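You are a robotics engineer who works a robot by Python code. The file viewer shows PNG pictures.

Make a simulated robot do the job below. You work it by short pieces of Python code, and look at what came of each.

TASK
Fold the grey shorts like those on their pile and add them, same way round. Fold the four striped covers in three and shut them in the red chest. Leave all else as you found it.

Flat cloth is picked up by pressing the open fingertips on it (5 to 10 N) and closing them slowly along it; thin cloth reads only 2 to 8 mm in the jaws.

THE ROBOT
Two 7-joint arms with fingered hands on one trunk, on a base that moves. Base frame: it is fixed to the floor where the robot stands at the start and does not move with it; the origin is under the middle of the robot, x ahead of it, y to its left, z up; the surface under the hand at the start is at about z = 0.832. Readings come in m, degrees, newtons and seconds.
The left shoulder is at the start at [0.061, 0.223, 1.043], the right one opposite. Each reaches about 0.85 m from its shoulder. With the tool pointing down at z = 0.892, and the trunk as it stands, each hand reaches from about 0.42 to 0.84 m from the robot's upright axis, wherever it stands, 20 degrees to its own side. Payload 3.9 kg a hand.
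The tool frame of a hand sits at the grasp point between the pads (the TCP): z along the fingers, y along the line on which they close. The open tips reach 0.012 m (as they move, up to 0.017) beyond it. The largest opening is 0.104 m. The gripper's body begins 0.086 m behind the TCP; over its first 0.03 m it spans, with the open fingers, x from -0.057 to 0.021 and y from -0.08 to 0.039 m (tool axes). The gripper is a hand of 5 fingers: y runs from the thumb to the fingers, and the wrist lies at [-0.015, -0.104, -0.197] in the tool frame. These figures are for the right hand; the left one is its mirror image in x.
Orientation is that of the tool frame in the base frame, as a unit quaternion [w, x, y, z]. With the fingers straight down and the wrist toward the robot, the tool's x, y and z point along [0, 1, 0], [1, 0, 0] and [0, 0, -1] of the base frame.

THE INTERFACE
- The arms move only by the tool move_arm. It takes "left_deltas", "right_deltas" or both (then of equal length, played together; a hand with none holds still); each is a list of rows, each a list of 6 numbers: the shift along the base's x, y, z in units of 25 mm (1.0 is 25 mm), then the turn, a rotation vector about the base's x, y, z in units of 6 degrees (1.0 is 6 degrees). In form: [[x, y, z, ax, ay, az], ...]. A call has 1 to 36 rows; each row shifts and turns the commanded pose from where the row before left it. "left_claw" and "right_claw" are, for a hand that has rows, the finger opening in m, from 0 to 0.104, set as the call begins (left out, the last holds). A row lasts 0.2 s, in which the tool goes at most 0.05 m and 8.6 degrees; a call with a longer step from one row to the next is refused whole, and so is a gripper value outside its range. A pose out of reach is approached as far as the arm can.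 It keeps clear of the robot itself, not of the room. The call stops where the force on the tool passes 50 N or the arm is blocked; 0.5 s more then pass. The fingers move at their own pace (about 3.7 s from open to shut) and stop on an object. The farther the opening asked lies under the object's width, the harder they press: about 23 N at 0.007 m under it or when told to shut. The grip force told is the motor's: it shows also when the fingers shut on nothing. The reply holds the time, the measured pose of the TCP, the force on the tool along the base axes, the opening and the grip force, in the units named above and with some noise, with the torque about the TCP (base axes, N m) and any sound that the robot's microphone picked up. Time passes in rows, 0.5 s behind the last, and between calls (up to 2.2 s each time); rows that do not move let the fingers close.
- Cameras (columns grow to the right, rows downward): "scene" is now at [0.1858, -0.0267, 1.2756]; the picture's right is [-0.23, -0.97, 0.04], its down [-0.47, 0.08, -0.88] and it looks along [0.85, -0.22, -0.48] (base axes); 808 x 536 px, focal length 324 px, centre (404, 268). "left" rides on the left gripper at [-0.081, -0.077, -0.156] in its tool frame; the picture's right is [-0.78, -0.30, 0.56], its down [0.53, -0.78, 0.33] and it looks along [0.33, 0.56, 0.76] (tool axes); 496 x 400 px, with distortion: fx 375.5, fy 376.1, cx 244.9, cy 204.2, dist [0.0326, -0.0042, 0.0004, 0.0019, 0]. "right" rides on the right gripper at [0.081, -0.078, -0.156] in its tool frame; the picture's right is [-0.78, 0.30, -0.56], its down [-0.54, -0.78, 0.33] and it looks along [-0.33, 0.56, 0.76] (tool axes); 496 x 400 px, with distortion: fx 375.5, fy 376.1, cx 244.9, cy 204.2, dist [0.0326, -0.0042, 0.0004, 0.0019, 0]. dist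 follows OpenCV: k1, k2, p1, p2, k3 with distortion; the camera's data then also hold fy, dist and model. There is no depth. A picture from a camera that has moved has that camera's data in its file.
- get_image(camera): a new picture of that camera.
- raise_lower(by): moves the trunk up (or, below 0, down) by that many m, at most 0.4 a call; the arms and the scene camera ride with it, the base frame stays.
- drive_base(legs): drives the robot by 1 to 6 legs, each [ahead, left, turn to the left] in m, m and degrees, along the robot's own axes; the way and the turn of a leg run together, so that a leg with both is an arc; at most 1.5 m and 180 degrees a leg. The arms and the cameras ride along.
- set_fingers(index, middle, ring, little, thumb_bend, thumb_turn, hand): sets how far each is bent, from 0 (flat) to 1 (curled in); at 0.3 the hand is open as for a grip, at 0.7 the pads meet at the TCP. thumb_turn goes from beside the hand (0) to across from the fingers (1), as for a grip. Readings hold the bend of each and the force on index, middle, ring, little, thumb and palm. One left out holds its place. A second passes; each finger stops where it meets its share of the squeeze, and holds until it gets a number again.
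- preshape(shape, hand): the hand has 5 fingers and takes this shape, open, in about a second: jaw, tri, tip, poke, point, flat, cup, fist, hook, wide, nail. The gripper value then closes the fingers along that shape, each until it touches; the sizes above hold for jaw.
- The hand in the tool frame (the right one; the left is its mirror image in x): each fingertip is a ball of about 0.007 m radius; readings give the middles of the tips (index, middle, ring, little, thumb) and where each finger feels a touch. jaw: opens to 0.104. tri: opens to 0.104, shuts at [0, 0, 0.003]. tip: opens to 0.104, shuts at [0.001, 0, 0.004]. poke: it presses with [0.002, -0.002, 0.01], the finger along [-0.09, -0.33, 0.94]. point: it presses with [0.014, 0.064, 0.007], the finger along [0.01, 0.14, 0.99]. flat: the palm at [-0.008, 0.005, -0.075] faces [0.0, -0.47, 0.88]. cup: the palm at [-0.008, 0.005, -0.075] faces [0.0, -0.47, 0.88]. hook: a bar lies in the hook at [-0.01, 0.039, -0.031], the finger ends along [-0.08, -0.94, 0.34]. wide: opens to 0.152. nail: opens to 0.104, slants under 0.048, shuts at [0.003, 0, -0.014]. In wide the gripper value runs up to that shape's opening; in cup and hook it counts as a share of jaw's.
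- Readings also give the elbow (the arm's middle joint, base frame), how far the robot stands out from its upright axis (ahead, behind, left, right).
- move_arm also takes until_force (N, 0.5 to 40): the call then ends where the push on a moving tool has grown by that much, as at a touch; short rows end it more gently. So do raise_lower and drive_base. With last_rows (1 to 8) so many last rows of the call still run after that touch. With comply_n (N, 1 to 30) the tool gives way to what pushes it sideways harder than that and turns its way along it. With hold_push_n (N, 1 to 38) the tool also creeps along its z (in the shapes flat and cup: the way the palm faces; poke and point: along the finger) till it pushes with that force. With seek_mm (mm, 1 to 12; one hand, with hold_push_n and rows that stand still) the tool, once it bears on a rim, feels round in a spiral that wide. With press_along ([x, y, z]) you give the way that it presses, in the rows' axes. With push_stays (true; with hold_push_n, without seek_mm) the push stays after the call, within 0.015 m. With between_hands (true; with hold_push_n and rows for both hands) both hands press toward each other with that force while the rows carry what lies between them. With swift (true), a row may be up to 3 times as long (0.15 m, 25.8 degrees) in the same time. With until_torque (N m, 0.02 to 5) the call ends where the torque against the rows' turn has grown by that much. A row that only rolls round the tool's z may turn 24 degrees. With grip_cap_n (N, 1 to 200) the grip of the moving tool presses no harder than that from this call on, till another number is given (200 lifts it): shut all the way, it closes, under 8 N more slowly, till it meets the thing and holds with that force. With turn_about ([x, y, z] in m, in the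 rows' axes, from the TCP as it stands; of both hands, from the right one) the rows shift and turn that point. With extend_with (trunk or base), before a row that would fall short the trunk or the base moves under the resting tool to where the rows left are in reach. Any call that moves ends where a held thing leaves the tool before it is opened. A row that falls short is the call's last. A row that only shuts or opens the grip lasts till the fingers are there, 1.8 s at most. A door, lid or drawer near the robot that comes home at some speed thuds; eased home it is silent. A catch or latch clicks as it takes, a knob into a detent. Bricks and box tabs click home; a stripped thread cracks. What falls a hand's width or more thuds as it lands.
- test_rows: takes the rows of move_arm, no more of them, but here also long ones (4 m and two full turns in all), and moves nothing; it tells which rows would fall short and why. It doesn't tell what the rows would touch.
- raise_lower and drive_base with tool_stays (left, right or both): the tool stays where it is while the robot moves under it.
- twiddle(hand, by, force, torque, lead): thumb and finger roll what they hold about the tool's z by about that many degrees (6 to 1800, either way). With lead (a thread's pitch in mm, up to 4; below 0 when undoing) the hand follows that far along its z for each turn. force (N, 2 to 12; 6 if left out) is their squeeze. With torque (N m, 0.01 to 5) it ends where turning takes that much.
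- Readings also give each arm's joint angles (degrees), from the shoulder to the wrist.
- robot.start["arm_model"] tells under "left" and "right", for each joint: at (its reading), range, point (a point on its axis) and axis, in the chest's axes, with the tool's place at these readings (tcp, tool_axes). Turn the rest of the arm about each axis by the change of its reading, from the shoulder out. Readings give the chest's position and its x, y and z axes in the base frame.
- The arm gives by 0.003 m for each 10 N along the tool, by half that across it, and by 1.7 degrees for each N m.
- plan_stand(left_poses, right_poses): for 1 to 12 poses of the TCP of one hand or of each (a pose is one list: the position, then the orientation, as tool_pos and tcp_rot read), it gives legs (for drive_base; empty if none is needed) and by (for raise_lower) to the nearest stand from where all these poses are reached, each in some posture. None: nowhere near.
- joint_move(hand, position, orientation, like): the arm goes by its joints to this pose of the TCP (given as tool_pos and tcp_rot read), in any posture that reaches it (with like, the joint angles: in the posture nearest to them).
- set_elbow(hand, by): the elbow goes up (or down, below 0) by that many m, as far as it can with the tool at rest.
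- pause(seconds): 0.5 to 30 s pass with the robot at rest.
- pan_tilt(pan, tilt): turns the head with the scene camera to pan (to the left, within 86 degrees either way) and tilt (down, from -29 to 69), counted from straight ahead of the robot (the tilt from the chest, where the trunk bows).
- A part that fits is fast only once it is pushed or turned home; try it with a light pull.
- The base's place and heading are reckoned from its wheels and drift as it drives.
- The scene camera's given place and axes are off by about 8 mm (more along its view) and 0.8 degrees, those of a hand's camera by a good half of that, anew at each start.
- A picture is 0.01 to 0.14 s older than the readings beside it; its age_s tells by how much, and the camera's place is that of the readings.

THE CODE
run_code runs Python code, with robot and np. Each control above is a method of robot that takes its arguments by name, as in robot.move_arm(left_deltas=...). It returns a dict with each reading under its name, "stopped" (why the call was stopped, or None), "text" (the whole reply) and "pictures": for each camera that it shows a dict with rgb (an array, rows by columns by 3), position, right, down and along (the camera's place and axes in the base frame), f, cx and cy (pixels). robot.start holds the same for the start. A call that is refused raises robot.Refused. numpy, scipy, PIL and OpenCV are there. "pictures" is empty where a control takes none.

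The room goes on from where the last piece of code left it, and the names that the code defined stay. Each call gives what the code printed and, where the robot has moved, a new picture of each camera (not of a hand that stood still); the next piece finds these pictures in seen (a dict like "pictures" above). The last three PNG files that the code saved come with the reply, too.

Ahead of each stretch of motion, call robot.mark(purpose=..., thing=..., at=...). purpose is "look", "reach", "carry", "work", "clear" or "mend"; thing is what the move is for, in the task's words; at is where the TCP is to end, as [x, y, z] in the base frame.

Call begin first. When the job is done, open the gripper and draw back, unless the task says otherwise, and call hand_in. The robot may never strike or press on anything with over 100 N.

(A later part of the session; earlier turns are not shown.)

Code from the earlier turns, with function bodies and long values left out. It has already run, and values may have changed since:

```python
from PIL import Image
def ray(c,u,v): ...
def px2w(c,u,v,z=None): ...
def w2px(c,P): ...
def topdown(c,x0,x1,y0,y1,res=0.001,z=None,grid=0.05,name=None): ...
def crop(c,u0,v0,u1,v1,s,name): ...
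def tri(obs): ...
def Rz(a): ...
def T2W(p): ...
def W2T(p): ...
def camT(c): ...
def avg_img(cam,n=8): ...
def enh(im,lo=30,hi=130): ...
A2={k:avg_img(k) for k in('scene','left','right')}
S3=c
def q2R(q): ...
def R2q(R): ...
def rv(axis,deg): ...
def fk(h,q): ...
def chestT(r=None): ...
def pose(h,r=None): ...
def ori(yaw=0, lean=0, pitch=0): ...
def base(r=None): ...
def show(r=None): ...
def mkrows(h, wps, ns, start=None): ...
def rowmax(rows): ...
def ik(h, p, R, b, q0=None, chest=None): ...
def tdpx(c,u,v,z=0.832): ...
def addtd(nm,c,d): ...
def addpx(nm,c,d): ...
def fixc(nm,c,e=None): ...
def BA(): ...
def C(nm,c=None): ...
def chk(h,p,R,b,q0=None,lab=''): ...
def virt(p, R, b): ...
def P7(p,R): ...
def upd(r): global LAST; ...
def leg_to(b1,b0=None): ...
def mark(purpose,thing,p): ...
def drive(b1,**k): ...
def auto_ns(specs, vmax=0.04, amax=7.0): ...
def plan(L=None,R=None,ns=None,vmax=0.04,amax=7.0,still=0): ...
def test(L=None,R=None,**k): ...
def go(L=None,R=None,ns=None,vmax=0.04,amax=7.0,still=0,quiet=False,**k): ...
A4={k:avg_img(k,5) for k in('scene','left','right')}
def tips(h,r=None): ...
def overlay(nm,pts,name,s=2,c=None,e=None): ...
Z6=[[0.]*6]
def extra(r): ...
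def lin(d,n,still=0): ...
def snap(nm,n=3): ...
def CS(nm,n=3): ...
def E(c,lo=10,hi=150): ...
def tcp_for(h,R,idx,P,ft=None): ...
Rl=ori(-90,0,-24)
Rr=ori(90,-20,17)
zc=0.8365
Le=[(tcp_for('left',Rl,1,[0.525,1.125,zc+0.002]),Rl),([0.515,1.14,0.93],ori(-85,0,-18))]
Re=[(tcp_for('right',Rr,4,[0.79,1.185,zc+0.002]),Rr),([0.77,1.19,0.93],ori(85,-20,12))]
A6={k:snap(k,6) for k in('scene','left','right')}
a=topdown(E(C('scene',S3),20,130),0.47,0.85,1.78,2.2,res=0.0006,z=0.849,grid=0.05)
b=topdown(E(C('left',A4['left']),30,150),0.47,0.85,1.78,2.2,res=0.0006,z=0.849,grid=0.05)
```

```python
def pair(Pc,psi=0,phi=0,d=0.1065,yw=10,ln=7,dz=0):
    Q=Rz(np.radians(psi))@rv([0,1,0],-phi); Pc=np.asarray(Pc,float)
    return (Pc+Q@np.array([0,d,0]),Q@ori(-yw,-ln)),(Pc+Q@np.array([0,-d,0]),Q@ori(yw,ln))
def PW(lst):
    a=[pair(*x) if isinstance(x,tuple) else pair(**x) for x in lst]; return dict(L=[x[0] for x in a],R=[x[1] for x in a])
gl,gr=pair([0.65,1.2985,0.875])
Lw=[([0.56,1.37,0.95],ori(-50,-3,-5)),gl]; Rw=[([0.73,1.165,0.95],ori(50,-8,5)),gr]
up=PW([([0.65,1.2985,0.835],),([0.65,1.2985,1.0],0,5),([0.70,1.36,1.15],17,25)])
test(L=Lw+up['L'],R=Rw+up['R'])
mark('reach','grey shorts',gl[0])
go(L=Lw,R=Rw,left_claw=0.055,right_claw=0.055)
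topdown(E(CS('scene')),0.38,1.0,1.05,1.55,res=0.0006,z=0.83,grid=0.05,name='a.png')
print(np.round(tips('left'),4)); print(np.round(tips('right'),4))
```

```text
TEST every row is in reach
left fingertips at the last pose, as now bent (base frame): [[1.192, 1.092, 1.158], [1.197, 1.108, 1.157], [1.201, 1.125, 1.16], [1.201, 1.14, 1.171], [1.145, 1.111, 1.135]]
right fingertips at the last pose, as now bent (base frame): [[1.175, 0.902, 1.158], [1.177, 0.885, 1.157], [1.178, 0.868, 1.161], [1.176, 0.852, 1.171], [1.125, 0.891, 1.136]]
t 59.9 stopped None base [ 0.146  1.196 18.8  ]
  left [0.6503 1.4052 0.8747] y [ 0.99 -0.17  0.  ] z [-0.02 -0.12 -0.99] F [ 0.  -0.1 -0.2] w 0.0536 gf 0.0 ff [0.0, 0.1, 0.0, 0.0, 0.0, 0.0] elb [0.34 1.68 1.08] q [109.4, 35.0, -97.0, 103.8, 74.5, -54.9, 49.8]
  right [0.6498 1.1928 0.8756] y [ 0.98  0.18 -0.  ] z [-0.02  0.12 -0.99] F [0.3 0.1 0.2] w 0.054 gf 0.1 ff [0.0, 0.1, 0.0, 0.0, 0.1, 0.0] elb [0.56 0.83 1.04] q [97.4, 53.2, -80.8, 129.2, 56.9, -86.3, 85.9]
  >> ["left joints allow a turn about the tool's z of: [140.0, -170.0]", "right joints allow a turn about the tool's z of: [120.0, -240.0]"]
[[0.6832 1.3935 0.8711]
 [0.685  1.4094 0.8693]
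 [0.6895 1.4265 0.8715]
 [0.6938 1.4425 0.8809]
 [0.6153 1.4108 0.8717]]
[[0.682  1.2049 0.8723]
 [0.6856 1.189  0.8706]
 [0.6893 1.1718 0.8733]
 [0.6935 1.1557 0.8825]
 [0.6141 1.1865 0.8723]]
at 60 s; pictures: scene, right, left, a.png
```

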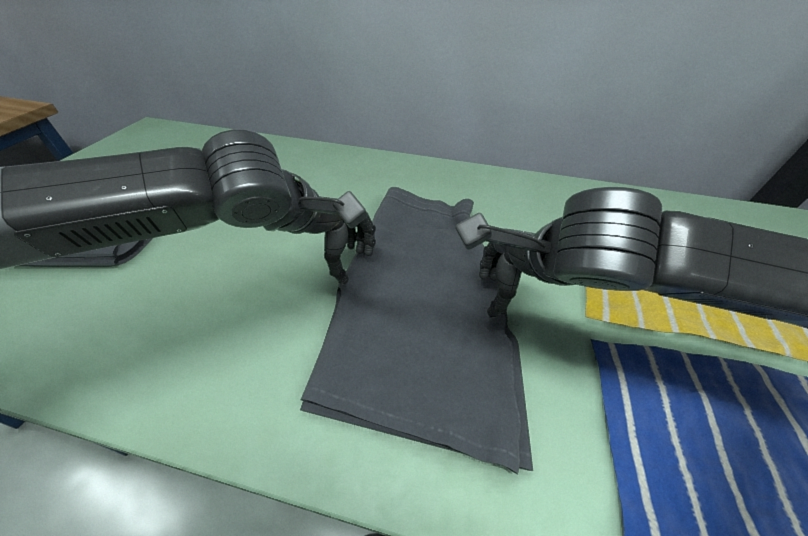

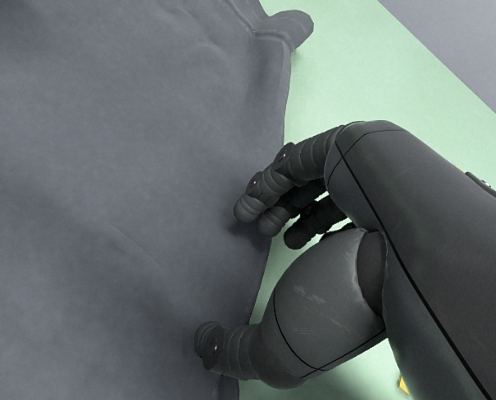

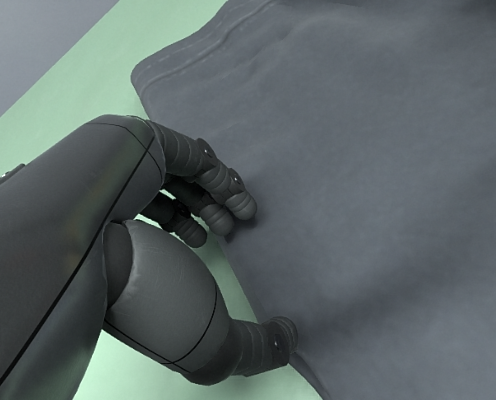

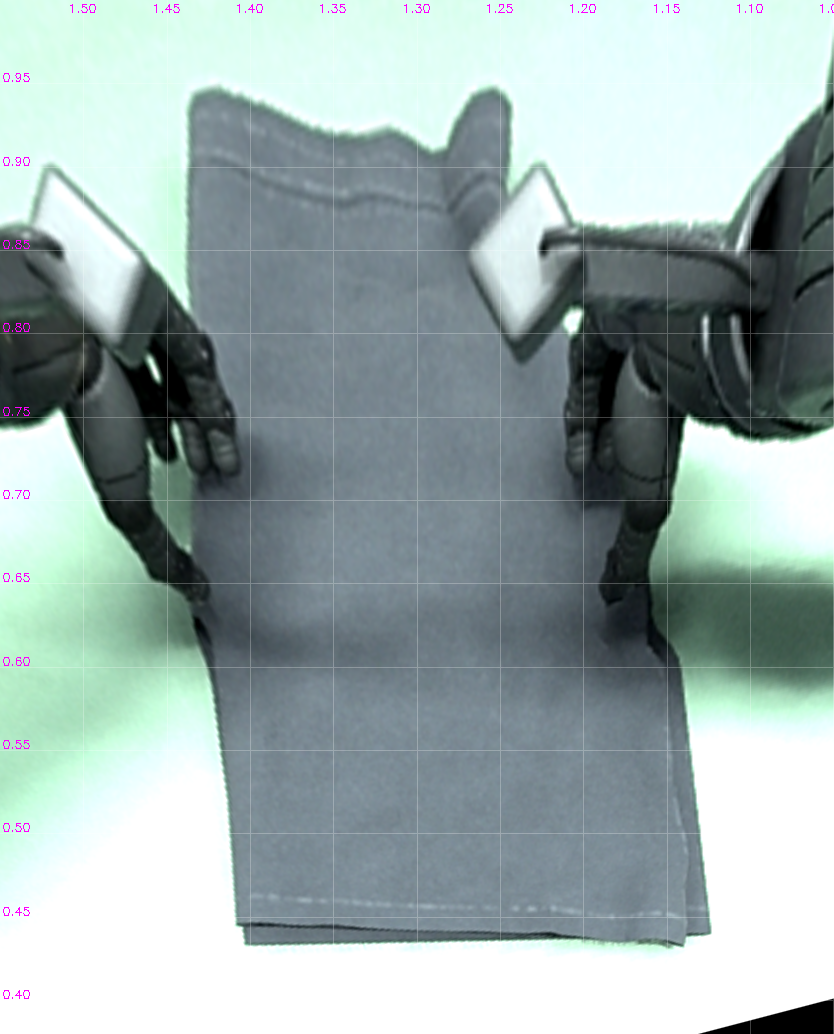

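```python
def press(hands,N=7,n=6):
    r=upd(robot.move_arm(**{h+'_deltas':Z6*n for h in hands},hold_push_n=N,press_along=[0,0,-1])); show(); extra(r); return r
def pinch(shifts,N=6,n=6,still=4,**k):
    kw={}
    for h,d in shifts.items(): kw[h+'_deltas']=lin(d,n,still); kw[h+'_claw']=0
    r=upd(robot.move_arm(**kw,hold_push_n=N,press_along=[0,0,-1],**k)); show(); extra(r); return r
DP=0.101
mark('reach','grey shorts',[0.65,1.397,0.836])
go(**PW([dict(Pc=[0.652,1.296,0.841],d=DP)]),ns=[3])
press(['left','right'],8,6)
mark('work','grey shorts',[0.65,1.397,0.836])
pinch({'left':[0,0,0],'right':[0,0,0]},N=8,n=8,still=4)
print(np.round(tips('left'),4)); print(np.round(tips('right'),4))
```

```text
t 61.7 stopped None base [ 0.146  1.196 18.8  ]
  left [0.6523 1.3974 0.8409] y [ 0.99 -0.17  0.  ] z [-0.02 -0.12 -0.99] F [-0.1 -0.1  0.7] w 0.0536 gf 0.0 ff [0.0, 0.0, 0.0, 0.0, 0.0, 0.1] elb [0.35 1.67 1.07] q [105.7, 33.6, -98.2, 103.6, 69.3, -53.0, 52.4]
  right [0.6521 1.1952 0.8407] y [ 0.98  0.18 -0.  ] z [-0.02  0.12 -0.99] F [0.1 0.1 0.4] w 0.054 gf 0.0 ff [0.1, 0.0, 0.1, 0.1, 0.0, 0.1] elb [0.56 0.84 1.02] q [92.8, 52.9, -83.0, 128.7, 51.0, -83.6, 87.0]
  >> ["left joints allow a turn about the tool's z of: [140.0, -160.0]", "right joints allow a turn about the tool's z of: [90.0, -240.0]"]
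t 63.2 stopped None base [ 0.146  1.196 18.8  ]
  left [0.6529 1.397  0.8365] y [ 0.98 -0.17  0.01] z [-0.01 -0.12 -0.99] F [-0.2 -0.6  7.2] w 0.0544 gf 0.0 ff [0.1, 0.1, 0.0, 0.0, 0.0, 0.0] elb [0.35 1.67 1.06] q [104.9, 33.6, -98.4, 103.5, 67.9, -52.4, 52.8]
  right [0.6529 1.1951 0.8354] y [0.98 0.18 0.01] z [-0.01  0.12 -0.99] F [-0.1  0.6  7.9] w 0.0548 gf 0.0 ff [0.0, 0.0, 0.0, 0.1, 0.0, 0.0] elb [0.56 0.83 1.01] q [91.9, 53.0, -83.4, 128.6, 49.3, -82.9, 87.1]
  >> ['left_mean force: [-0.19, -0.29, 4.26]', 'right_mean force: [0.0, -0.25, 4.84]']
t 68.5 stopped None base [ 0.146  1.196 18.8  ]
  left [0.6528 1.3957 0.8361] y [ 0.98 -0.18  0.  ] z [-0.02 -0.12 -0.99] F [ 0.6 -3.2  8.1] w 0.0 gf 23.0 ff [0.0, 0.0, 0.1, 0.0, 0.1, 0.0] elb [0.35 1.67 1.06] q [104.9, 33.2, -98.2, 103.0, 68.7, -52.7, 52.1]
  right [0.6522 1.1959 0.8364] y [0.98 0.18 0.  ] z [-0.02  0.12 -0.99] F [-1.3  2.3  7.9] w 0.0 gf 22.4 ff [0.0, 0.1, 0.0, 0.0, 0.0, 0.0] elb [0.56 0.84 1.01] q [92.0, 52.9, -83.2, 128.4, 49.9, -83.0, 87.0]
  >> ['left_mean force: [-0.43, -3.09, 7.7]', 'right_mean force: [-0.27, 2.08, 8.2]']
[[0.6554 1.3876 0.8331]
 [0.6582 1.4047 0.8319]
 [0.6575 1.4218 0.8342]
 [0.6624 1.4385 0.843 ]
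 [0.638  1.3952 0.8335]]
[[0.6538 1.2048 0.8335]
 [0.6597 1.1854 0.8315]
 [0.6592 1.1687 0.8323]
 [0.6617 1.1525 0.843 ]
 [0.6401 1.195  0.8339]]
at 69 s; pictures: scene, right, left
```

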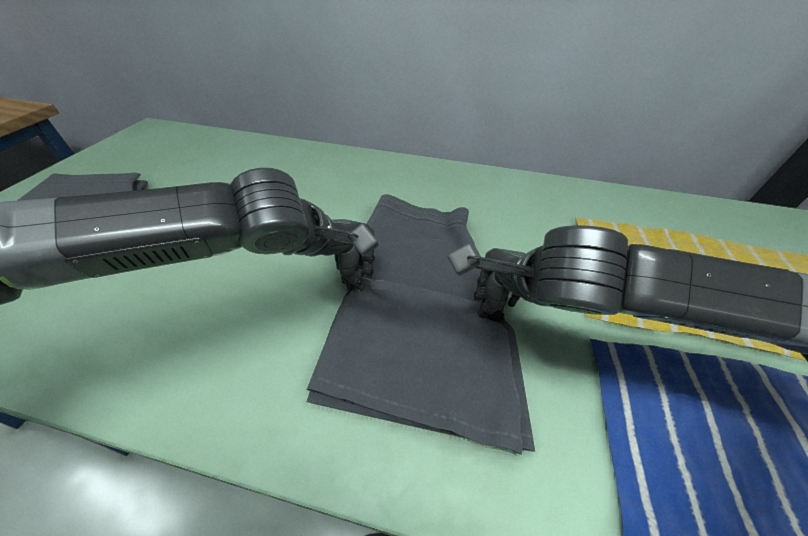

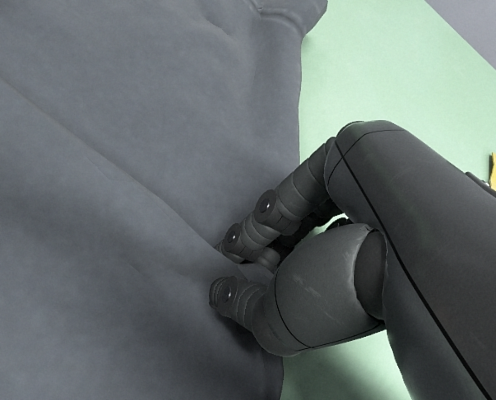

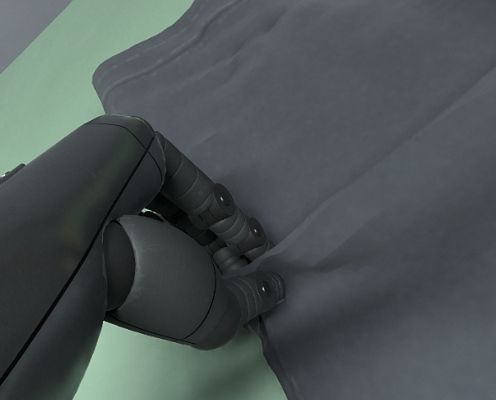

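```python
mark('carry','grey shorts',[0.65,1.397,0.97])
go(**PW([dict(Pc=[0.652,1.296,0.87],d=DP),dict(Pc=[0.652,1.296,0.97],d=DP+0.001,phi=3)]),ns=[3,4])
```

```text
t 70.4 stopped None base [ 0.146  1.196 18.8  ]
  left [0.6509 1.3988 0.9652] y [ 0.98 -0.17  0.04] z [ 0.02 -0.13 -0.99] F [ 0.3 -3.7 -1.2] w 0.0 gf 23.3 ff [0.1, 0.0, 0.0, 0.0, 0.1, 0.0] elb [0.33 1.67 1.12] q [117.1, 34.4, -91.0, 102.3, 82.7, -61.5, 47.1]
  right [0.6521 1.1939 0.9658] y [0.98 0.17 0.05] z [ 0.03  0.12 -0.99] F [ 0.1  3.4 -0.7] w 0.0 gf 22.9 ff [0.0, 0.0, 0.0, 0.1, 0.1, 0.1] elb [0.56 0.85 1.07] q [107.3, 50.7, -73.7, 126.5, 67.2, -94.4, 82.8]
  >> ["left joints allow a turn about the tool's z of: [130.0, -150.0]", "right joints allow a turn about the tool's z of: [130.0, -230.0]"]
at 71 s; pictures: scene, right, left
```

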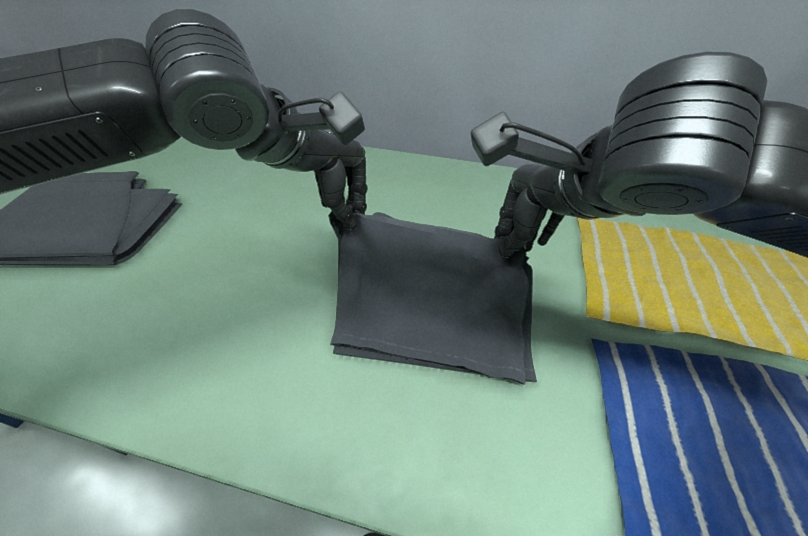

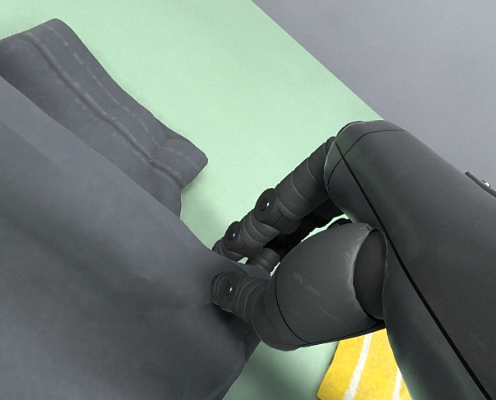

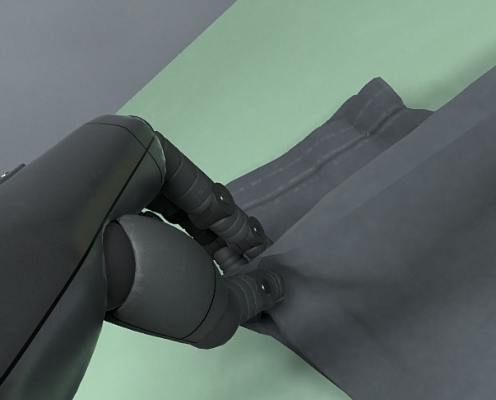

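```python
DP=0.0995
b=base(); a_=Rz(np.radians(b[2]))[:,0]
Pc=np.array([b[0],b[1],1.155])+0.72*a_
w=PW([dict(Pc=[0.665,1.305,1.08],d=DP,phi=10,psi=4),dict(Pc=Pc,d=DP,phi=28,psi=b[2])])
def vp(ahead,z,phi): return dict(Pc=np.array([b[0],b[1],z])+ahead*a_,d=DP,phi=phi,psi=b[2])
w2=PW([vp(0.79,1.11,32),vp(0.67,0.99,35),vp(0.55,0.88,38)])
test(L=w['L']+w2['L'],R=w['R']+w2['R'],vmax=0.035)
mark('carry','grey shorts',w['L'][-1][0])
go(**w,ns=[4,8])
mark('carry','grey shorts',[0.69,2.09,1.155])
drive((0.035,1.796,16.5)); show()
```

```text
TEST every row is in reach
left fingertips at the last pose, as now bent (base frame): [[1.143, 1.115, 0.879], [1.146, 1.132, 0.881], [1.145, 1.149, 0.882], [1.145, 1.166, 0.892], [1.13, 1.123, 0.87]]
right fingertips at the last pose, as now bent (base frame): [[1.133, 0.932, 0.879], [1.137, 0.913, 0.881], [1.131, 0.896, 0.881], [1.127, 0.88, 0.891], [1.12, 0.923, 0.871]]
t 74.5 stopped None base [ 0.146  1.196 18.8  ]
  left [0.7965 1.5229 1.1557] y [0.88 0.12 0.46] z [ 0.46  0.04 -0.89] F [ 0.6 -0.9 -1.6] w 0.0 gf 23.0 ff [0.0, 0.0, 0.0, 0.1, 0.0, 0.0] elb [0.35 1.63 1.18] q [126.2, 26.2, -88.7, 69.8, 69.7, -56.2, 41.5]
  right [0.8595 1.3336 1.1551] y [0.77 0.44 0.46] z [ 0.39  0.26 -0.89] F [-0.3  0.4 -1.1] w 0.0 gf 23.0 ff [0.0, 0.0, 0.1, 0.1, 0.1, 0.0] elb [0.59 0.99 1.13] q [116.0, 24.4, -70.2, 70.0, 58.6, -65.0, 36.8]
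  >> ["left joints allow a turn about the tool's z of: [60.0, -80.0]", "right joints allow a turn about the tool's z of: [80.0, -60.0]"]
t 78.3 stopped None base [ 0.037  1.798 16.7  ]
  left [0.7009 2.0989 1.1559] y [0.88 0.09 0.46] z [ 0.46  0.02 -0.89] F [ 0.4 -0.9 -1.7] w 0.0 gf 22.5 ff [0.0, 0.0, 0.0, 0.0, 0.0, 0.1] elb [0.26 2.23 1.18] q [126.1, 26.2, -88.6, 69.8, 69.9, -56.2, 41.7]
  right [0.7572 1.9074 1.1553] y [0.78 0.42 0.46] z [ 0.4   0.24 -0.89] F [-0.4  0.2 -1. ] w 0.0 gf 23.0 ff [0.1, 0.0, 0.0, 0.0, 0.1, 0.1] elb [0.47 1.57 1.13] q [116.1, 24.3, -70.2, 69.8, 58.8, -65.3, 36.5]
at 78 s; pictures: scene, right, left
```

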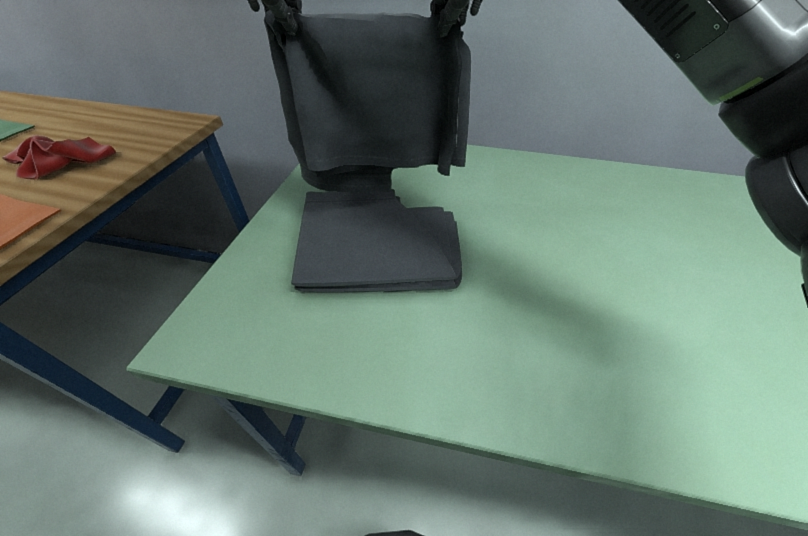

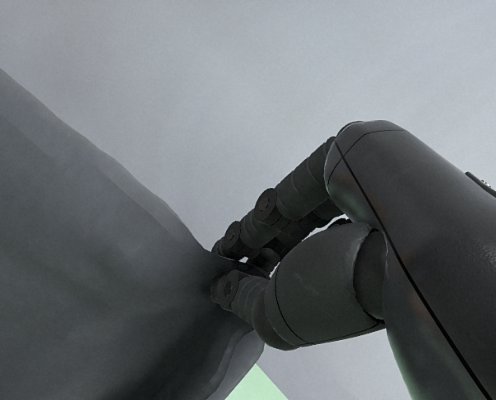

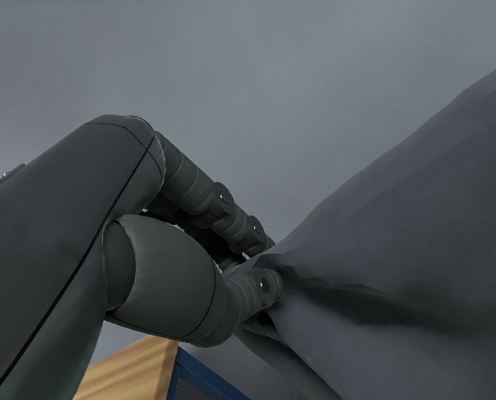

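```python
A7={k:snap(k,6) for k in('scene',)}
c=C('scene',A7['scene'])
topdown(E(c,20,130),0.45,0.87,1.76,2.22,res=0.0006,z=0.849,grid=0.05,name='a.png')
crop(E(c,10,120),240,0,500,310,4,'b.png')
aP=np.array([np.cos(np.radians(16.5)),np.sin(np.radians(16.5)),0]); bP=np.array([aP[1],-aP[0],0])
pc=(pose('left')[0]+pose('right')[0])/2
def onplane(c,u,v,P,n):
    o,d=ray(c,u,v); return o+d*((np.asarray(P)-o)@n)/(d@n)
for n,p in dict(hemL=(309,170),hemR=(466,166),hemR2=(447,175),waistR=(392,188),waistL=(303,180),waistM=(345,191),topM=(370,15)).items():
    for off in(0,0.03):
        P=onplane(c,*p,pc+off*aP,aP); print(n,off,'right %.3f down %.3f'%((P-pc)@bP,pc[2]-P[2]))
for n,p in dict(nl=(292,284),nr=(458,281),fl=(307,192)).items(): print(n,px2w(c,*p,0.849))
```

```text
hemL 0 right -0.122 down 0.217
hemL 0.03 right -0.129 down 0.234
hemR 0 right 0.163 down 0.214
hemR 0.03 right 0.172 down 0.230
hemR2 0 right 0.130 down 0.232
hemR2 0.03 right 0.137 down 0.249
waistR 0 right 0.027 down 0.257
waistR 0.03 right 0.028 down 0.277
waistL 0 right -0.136 down 0.237
waistL 0.03 right -0.144 down 0.255
waistM 0 right -0.063 down 0.262
waistM 0.03 right -0.066 down 0.282
topM 0 right -0.001 down -0.006
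topM 0.03 right -0.001 down -0.002
nl [0.50578361 2.08347448 0.849     ]
nr [0.57464012 1.82685077 0.849     ]
fl [0.75051313 2.16727181 0.849     ]
at 79 s; pictures: a.png, b.png
```

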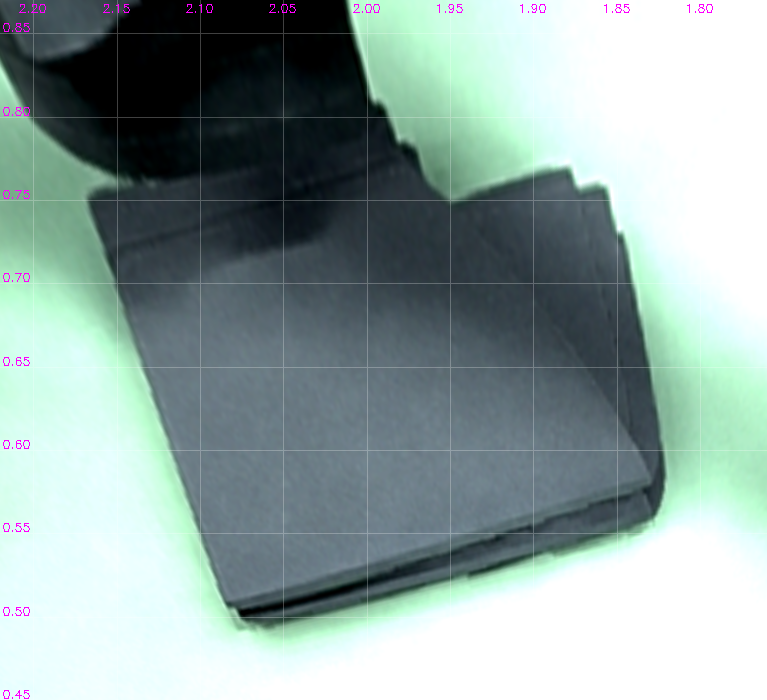

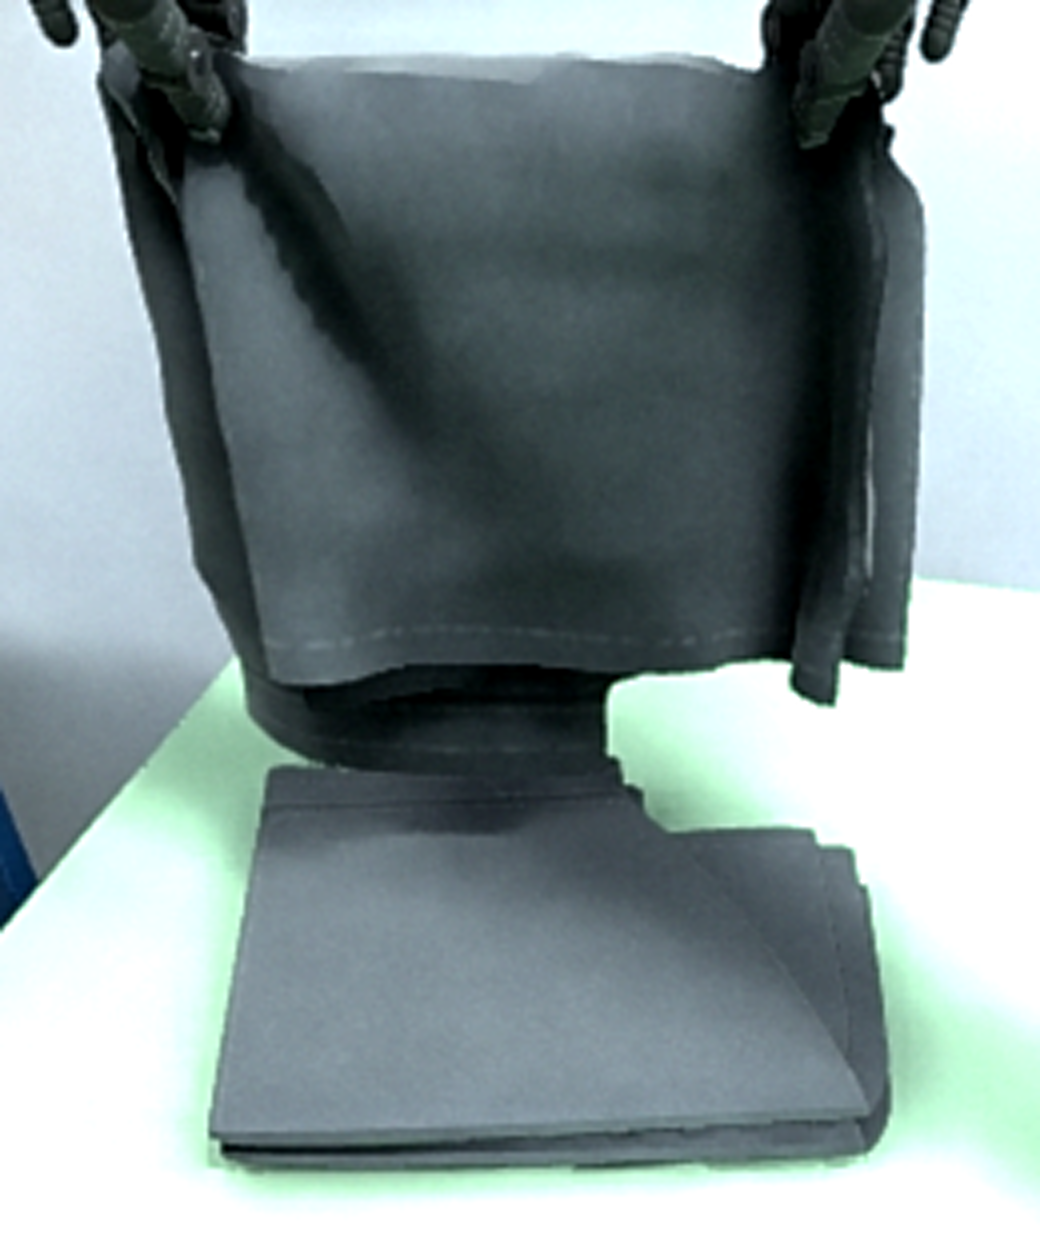

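```python
PSI=16.8
aP=np.array([np.cos(np.radians(PSI)),np.sin(np.radians(PSI)),0]); bP=np.array([aP[1],-aP[0],0])
O=np.array([0.506,2.083,0])+0.140*bP
def lp(s,z,phi,t=0): return dict(Pc=O+s*aP+t*bP+[0,0,z],d=DP,phi=phi,psi=PSI)
w=PW([lp(0.245,1.135,30,0.004),lp(0.225,1.105,31,0.004),lp(0.125,1.0,35,0.002)])
w2=PW([lp(0.035,0.905,38),lp(0.005,0.874,40)])
test(L=w['L']+w2['L'],R=w['R']+w2['R'],ns=[4,2,7,6,3])
mark('carry','grey shorts',w2['L'][-1][0])
go(**w,ns=[4,3,7])
c=CS('scene',5); crop(E(c,10,120),240,60,520,320,4,'b.png')
```

```text
TEST every row is in reach
left fingertips at the last pose, as now bent (base frame): [[1.256, 1.693, 0.873], [1.26, 1.711, 0.874], [1.259, 1.728, 0.875], [1.258, 1.745, 0.885], [1.244, 1.703, 0.864]]
right fingertips at the last pose, as now bent (base frame): [[1.239, 1.512, 0.873], [1.242, 1.493, 0.875], [1.236, 1.477, 0.874], [1.232, 1.46, 0.884], [1.227, 1.504, 0.865]]
t 82.0 stopped None base [ 0.037  1.798 16.7  ]
  left [0.6376 2.0791 0.9993] y [0.82 0.07 0.56] z [ 0.56  0.04 -0.83] F [ 0.5 -1.1 -1. ] w 0.0 gf 23.1 ff [0.1, 0.2, 0.0, 0.1, 0.0, 0.0] elb [0.22 2.29 1.09] q [111.6, 40.8, -93.3, 106.3, 33.2, -56.1, 75.3]
  right [0.695  1.8886 0.9994] y [0.72 0.4  0.56] z [ 0.49  0.27 -0.83] F [-0.2  0.6 -0.4] w 0.0 gf 23.0 ff [0.1, 0.0, 0.1, 0.1, 0.0, 0.0] elb [0.47 1.49 1.03] q [96.9, 39.8, -74.4, 106.1, 31.4, -61.9, 62.4]
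  >> ["left joints allow a turn about the tool's z of: [40.0, -130.0]", "right joints allow a turn about the tool's z of: [130.0, -200.0]"]
at 82 s; pictures: scene, right, left, b.png
```

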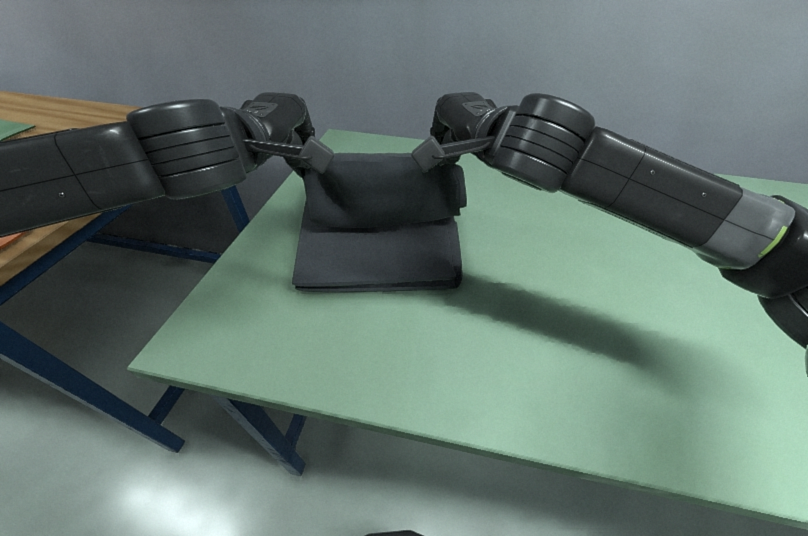

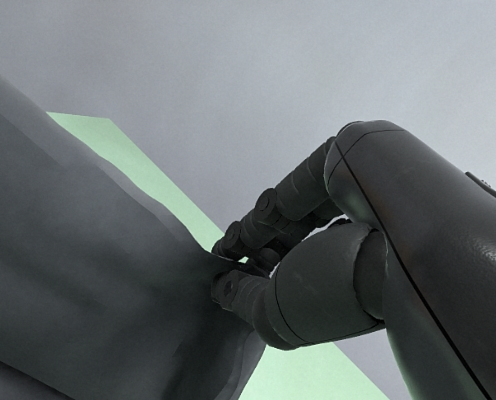

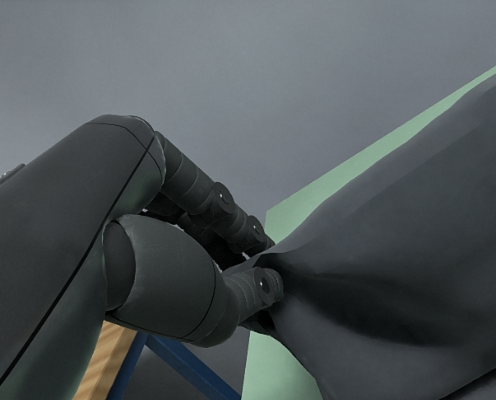

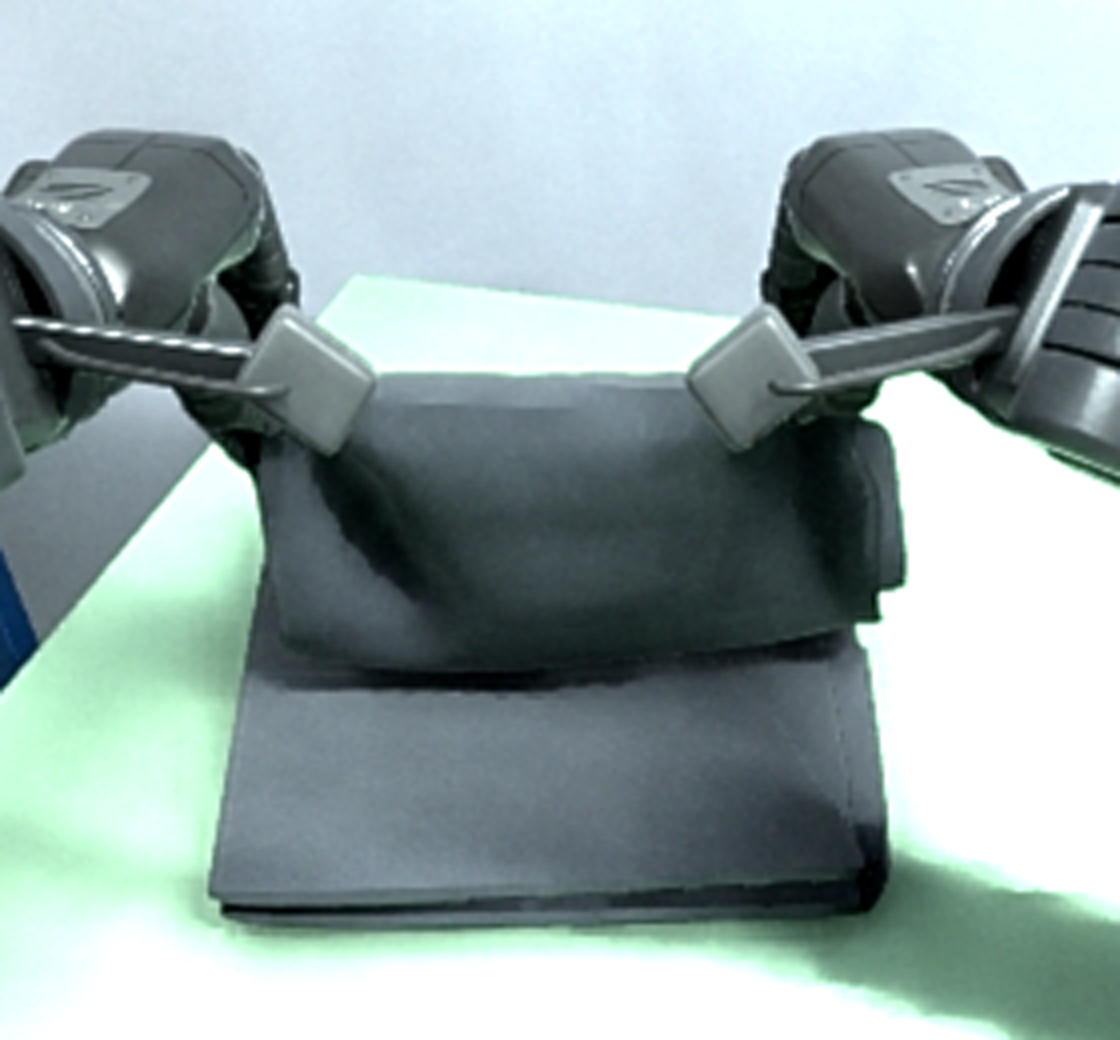

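```python
go(**w2,ns=[6,4])
c=CS('scene',5); crop(E(c,10,120),240,130,520,330,4,'b.png')
topdown(E(c,20,130),0.45,0.87,1.76,2.22,res=0.0006,z=0.862,grid=0.05,name='a.png')
```

```text
t 84.7 stopped None base [ 0.037  1.798 16.7  ]
  left [0.5217 2.0454 0.8758] y [0.77 0.05 0.63] z [ 0.63  0.06 -0.77] F [ 1.3 -0.6  0.7] w 0.0 gf 22.7 ff [0.0, 0.1, 0.0, 0.1, 0.1, 0.0] elb [0.19 2.31 1.01] q [93.5, 47.6, -100.8, 132.5, -2.4, -73.3, 93.9]
  right [0.5795 1.8552 0.8758] y [0.67 0.38 0.64] z [ 0.57  0.3  -0.77] F [0.1 0.5 0.6] w 0.0 gf 22.8 ff [0.0, 0.0, 0.0, 0.0, 0.0, 0.0] elb [0.43 1.44 0.95] q [75.6, 48.0, -81.2, 132.2, -3.5, -71.9, 80.5]
  >> ["left joints allow a turn about the tool's z of: [80.0, -50.0]", "right joints allow a turn about the tool's z of: [90.0, -80.0]"]
at 85 s; pictures: scene, right, left, b.png, a.png
```

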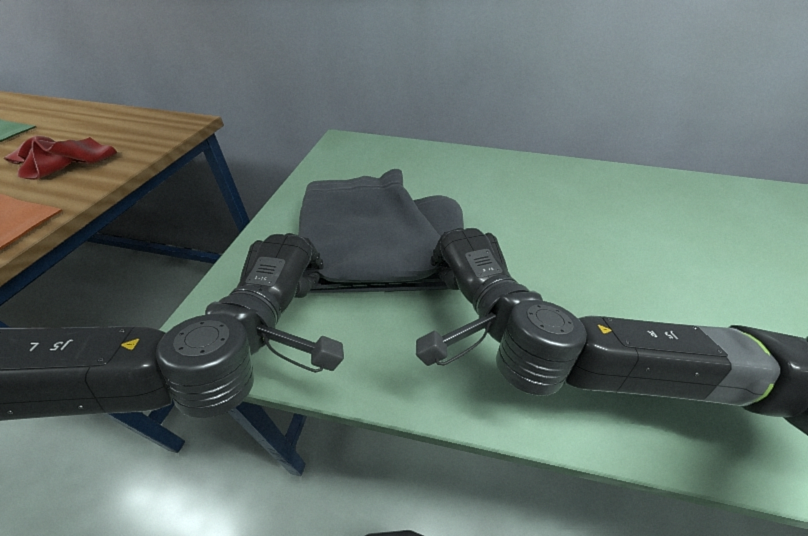

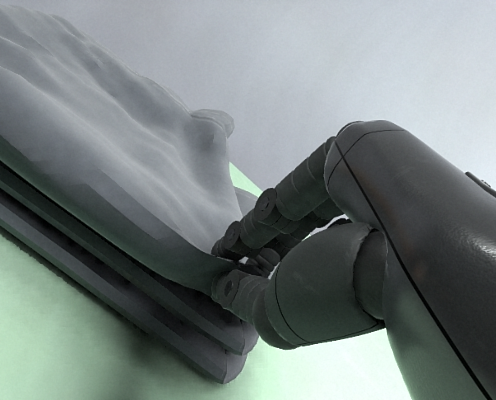

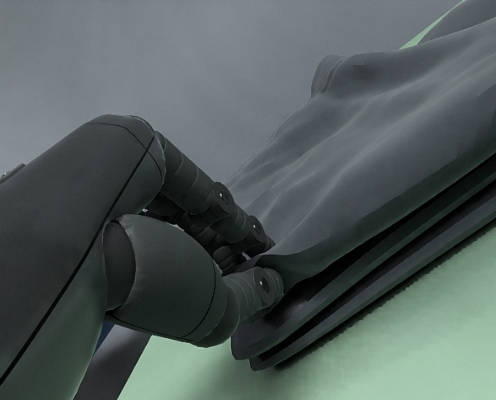

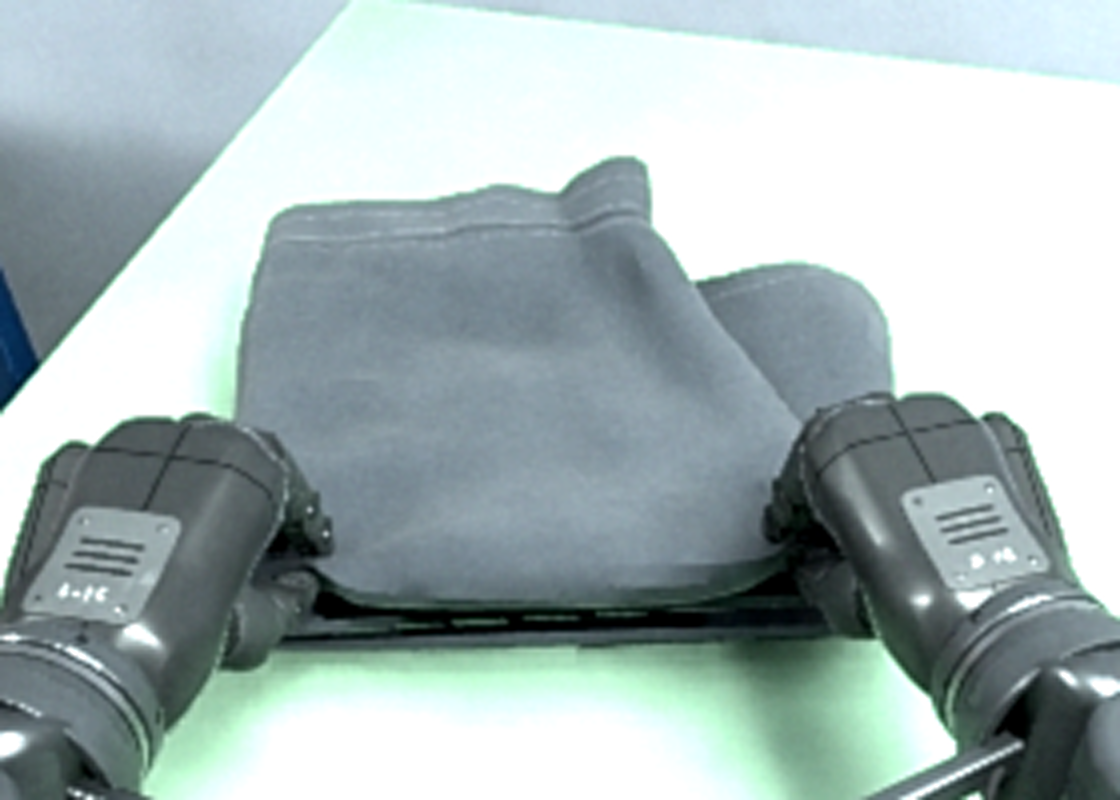

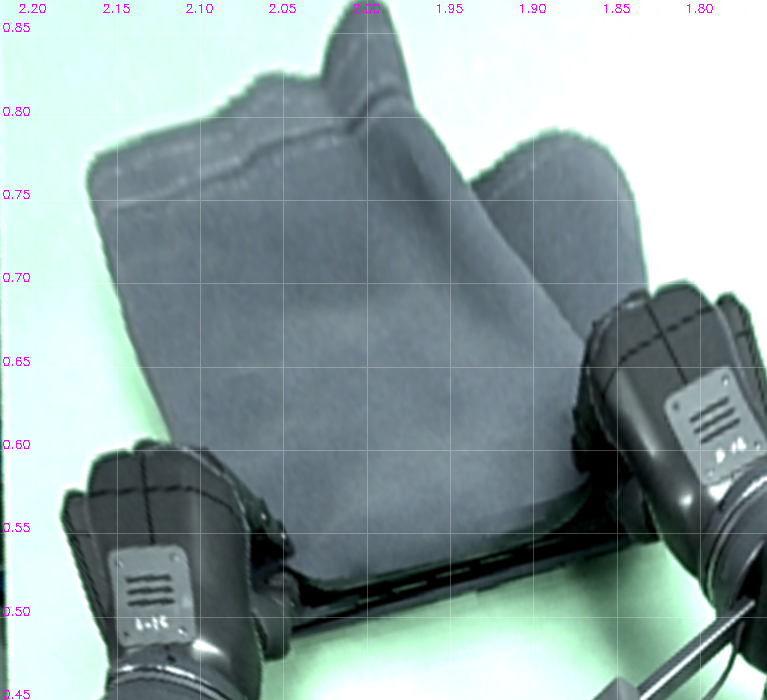

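```python
mark('clear','grey shorts',O-0.04*aP+[0,0,0.95])
w=PW([lp(-0.002,0.878,40),lp(-0.012,0.884,40),dict(Pc=O-0.045*aP+[0,0,0.91],d=DP+0.015,phi=33,psi=PSI),dict(Pc=O-0.045*aP+[0,0,0.96],d=DP+0.05,phi=20,psi=PSI)])
test(**w,ns=[3,3,3,3])
go(**w,ns=[3,3,3,3],left_claw=0.04,right_claw=0.04)
A8={k:snap(k,6) for k in('scene','left','right')}
c=C('scene',A8['scene']); crop(E(c,10,120),260,140,500,320,5,'b.png')
topdown(E(c,20,130),0.45,0.87,1.76,2.22,res=0.0006,z=0.865,grid=0.05,name='a.png')
```

```text
TEST every row is in reach
left fingertips at the last pose, as now bent (base frame): [[1.211, 1.747, 0.956], [1.216, 1.765, 0.956], [1.215, 1.782, 0.958], [1.217, 1.798, 0.968], [1.196, 1.757, 0.952]]
right fingertips at the last pose, as now bent (base frame): [[1.185, 1.467, 0.956], [1.189, 1.447, 0.956], [1.182, 1.431, 0.957], [1.181, 1.414, 0.968], [1.171, 1.458, 0.952]]
t 88.1 stopped None base [ 0.037  1.798 16.7  ]
  left [0.4609 2.08   0.9591] y [0.94 0.1  0.33] z [ 0.34 -0.02 -0.94] F [ 0.1 -0.4 -0.3] w 0.0402 gf 0.0 ff [0.0, 0.0, 0.0, 0.1, 0.0, 0.1] elb [0.13 2.34 1.09] q [113.9, 59.3, -89.3, 135.8, 51.3, -70.3, 75.1]
  right [0.5471 1.7932 0.9591] y [0.84 0.44 0.33] z [ 0.26  0.21 -0.94] F [-0.3 -0.   0.2] w 0.0384 gf 0.1 ff [0.1, 0.0, 0.1, 0.0, 0.0, 0.1] elb [0.42 1.4  1.03] q [95.2, 57.6, -68.3, 135.4, 50.5, -77.6, 67.5]
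  >> ["left joints allow a turn about the tool's z of: [230.0, -100.0]", "right joints allow a turn about the tool's z of: [100.0, -230.0]"]
at 88 s; pictures: scene, right, left, b.png, a.png
```

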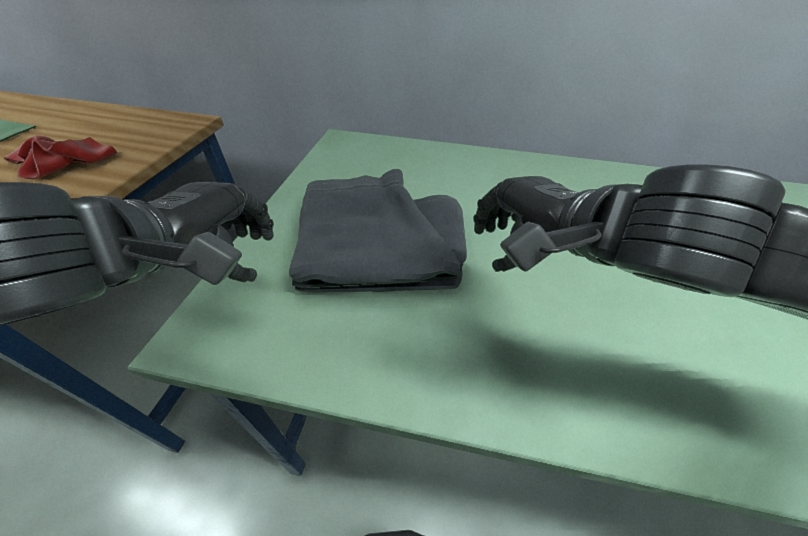

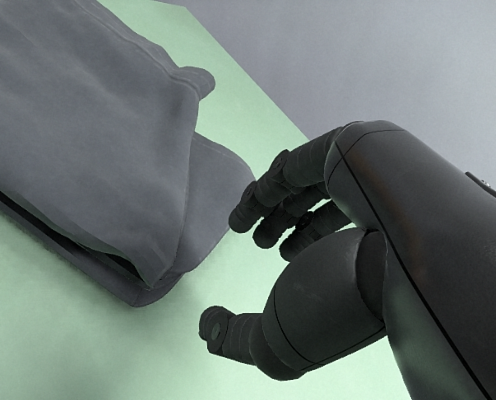

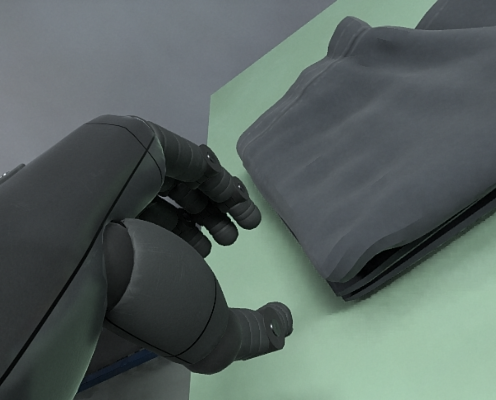

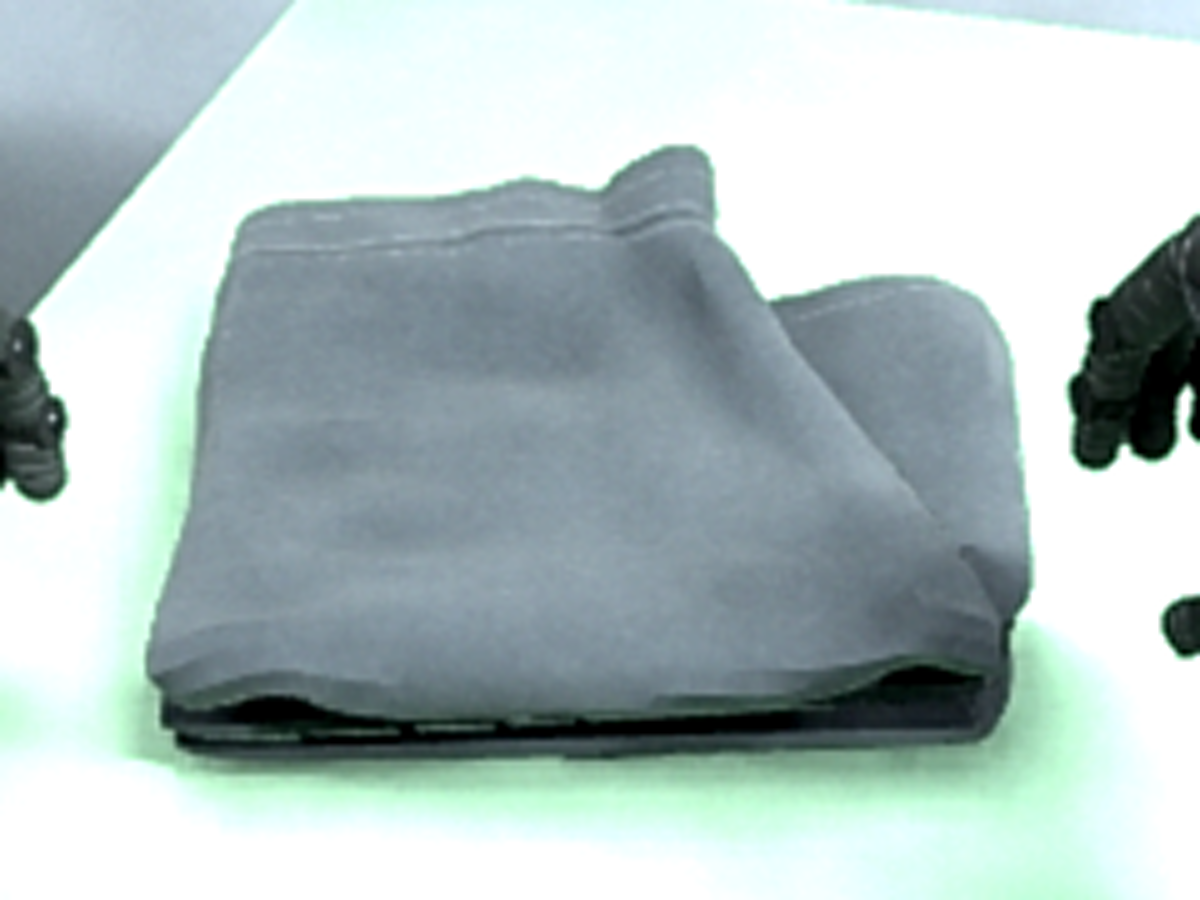

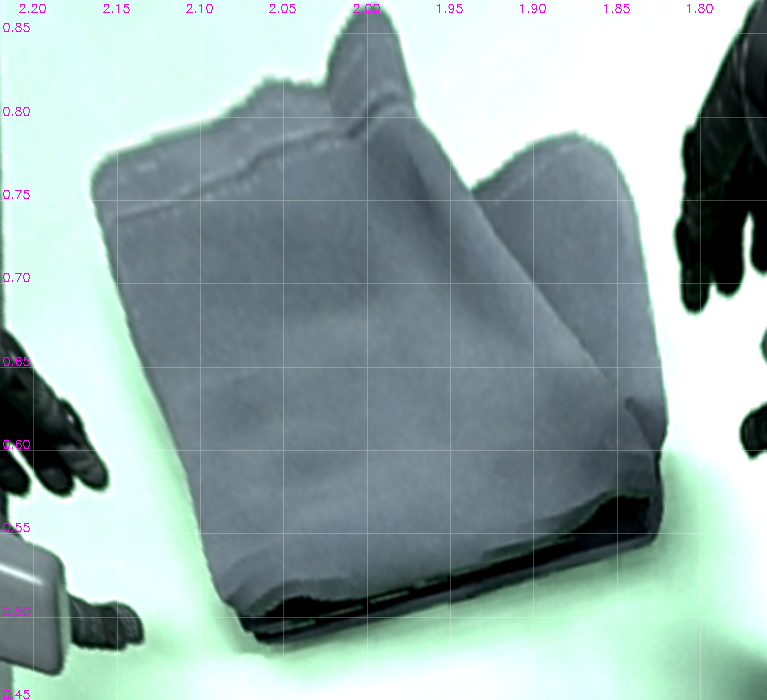

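```python
cs,cl,cr=[C(k,A8[k]) for k in('scene','left','right')]
print('bump top',tri([(cs,397,169),(cl,351,16)]),tri([(cs,397,169),(cr,205,69)]))
print('waist left',tri([(cs,309,182),(cl,239,143)]))
print('band/valley',tri([(cs,382,186),(cl,331,60)]))
print('hem corner',tri([(cs,455,199),(cr,250,168)]))
crop(E(cl,20,130),220,0,496,200,4,'a.png'); crop(E(cr,40,170),80,0,300,320,3,'b.png')
```

```text
bump top (array([0.75798651, 1.97132015, 0.92510524]), [array([0.5, 1.2]), array([-2.1, -1. ])]) (array([0.76449143, 1.97425871, 0.92284294]), [array([-0.2,  0.4]), array([ 0.7, -0.2])])
waist left (array([0.72658742, 2.14238891, 0.88936045]), [array([0.9, 1.1]), array([-2. , -0.6])])
band/valley (array([0.75524857, 2.00440924, 0.8920403 ]), [array([-1.2, -2.2]), array([4. , 1.7])])
hem corner (array([0.71115147, 1.85465082, 0.91121522]), [array([ 0., -0.]), array([0., 0.])])
at 88 s; pictures: a.png, b.png
```

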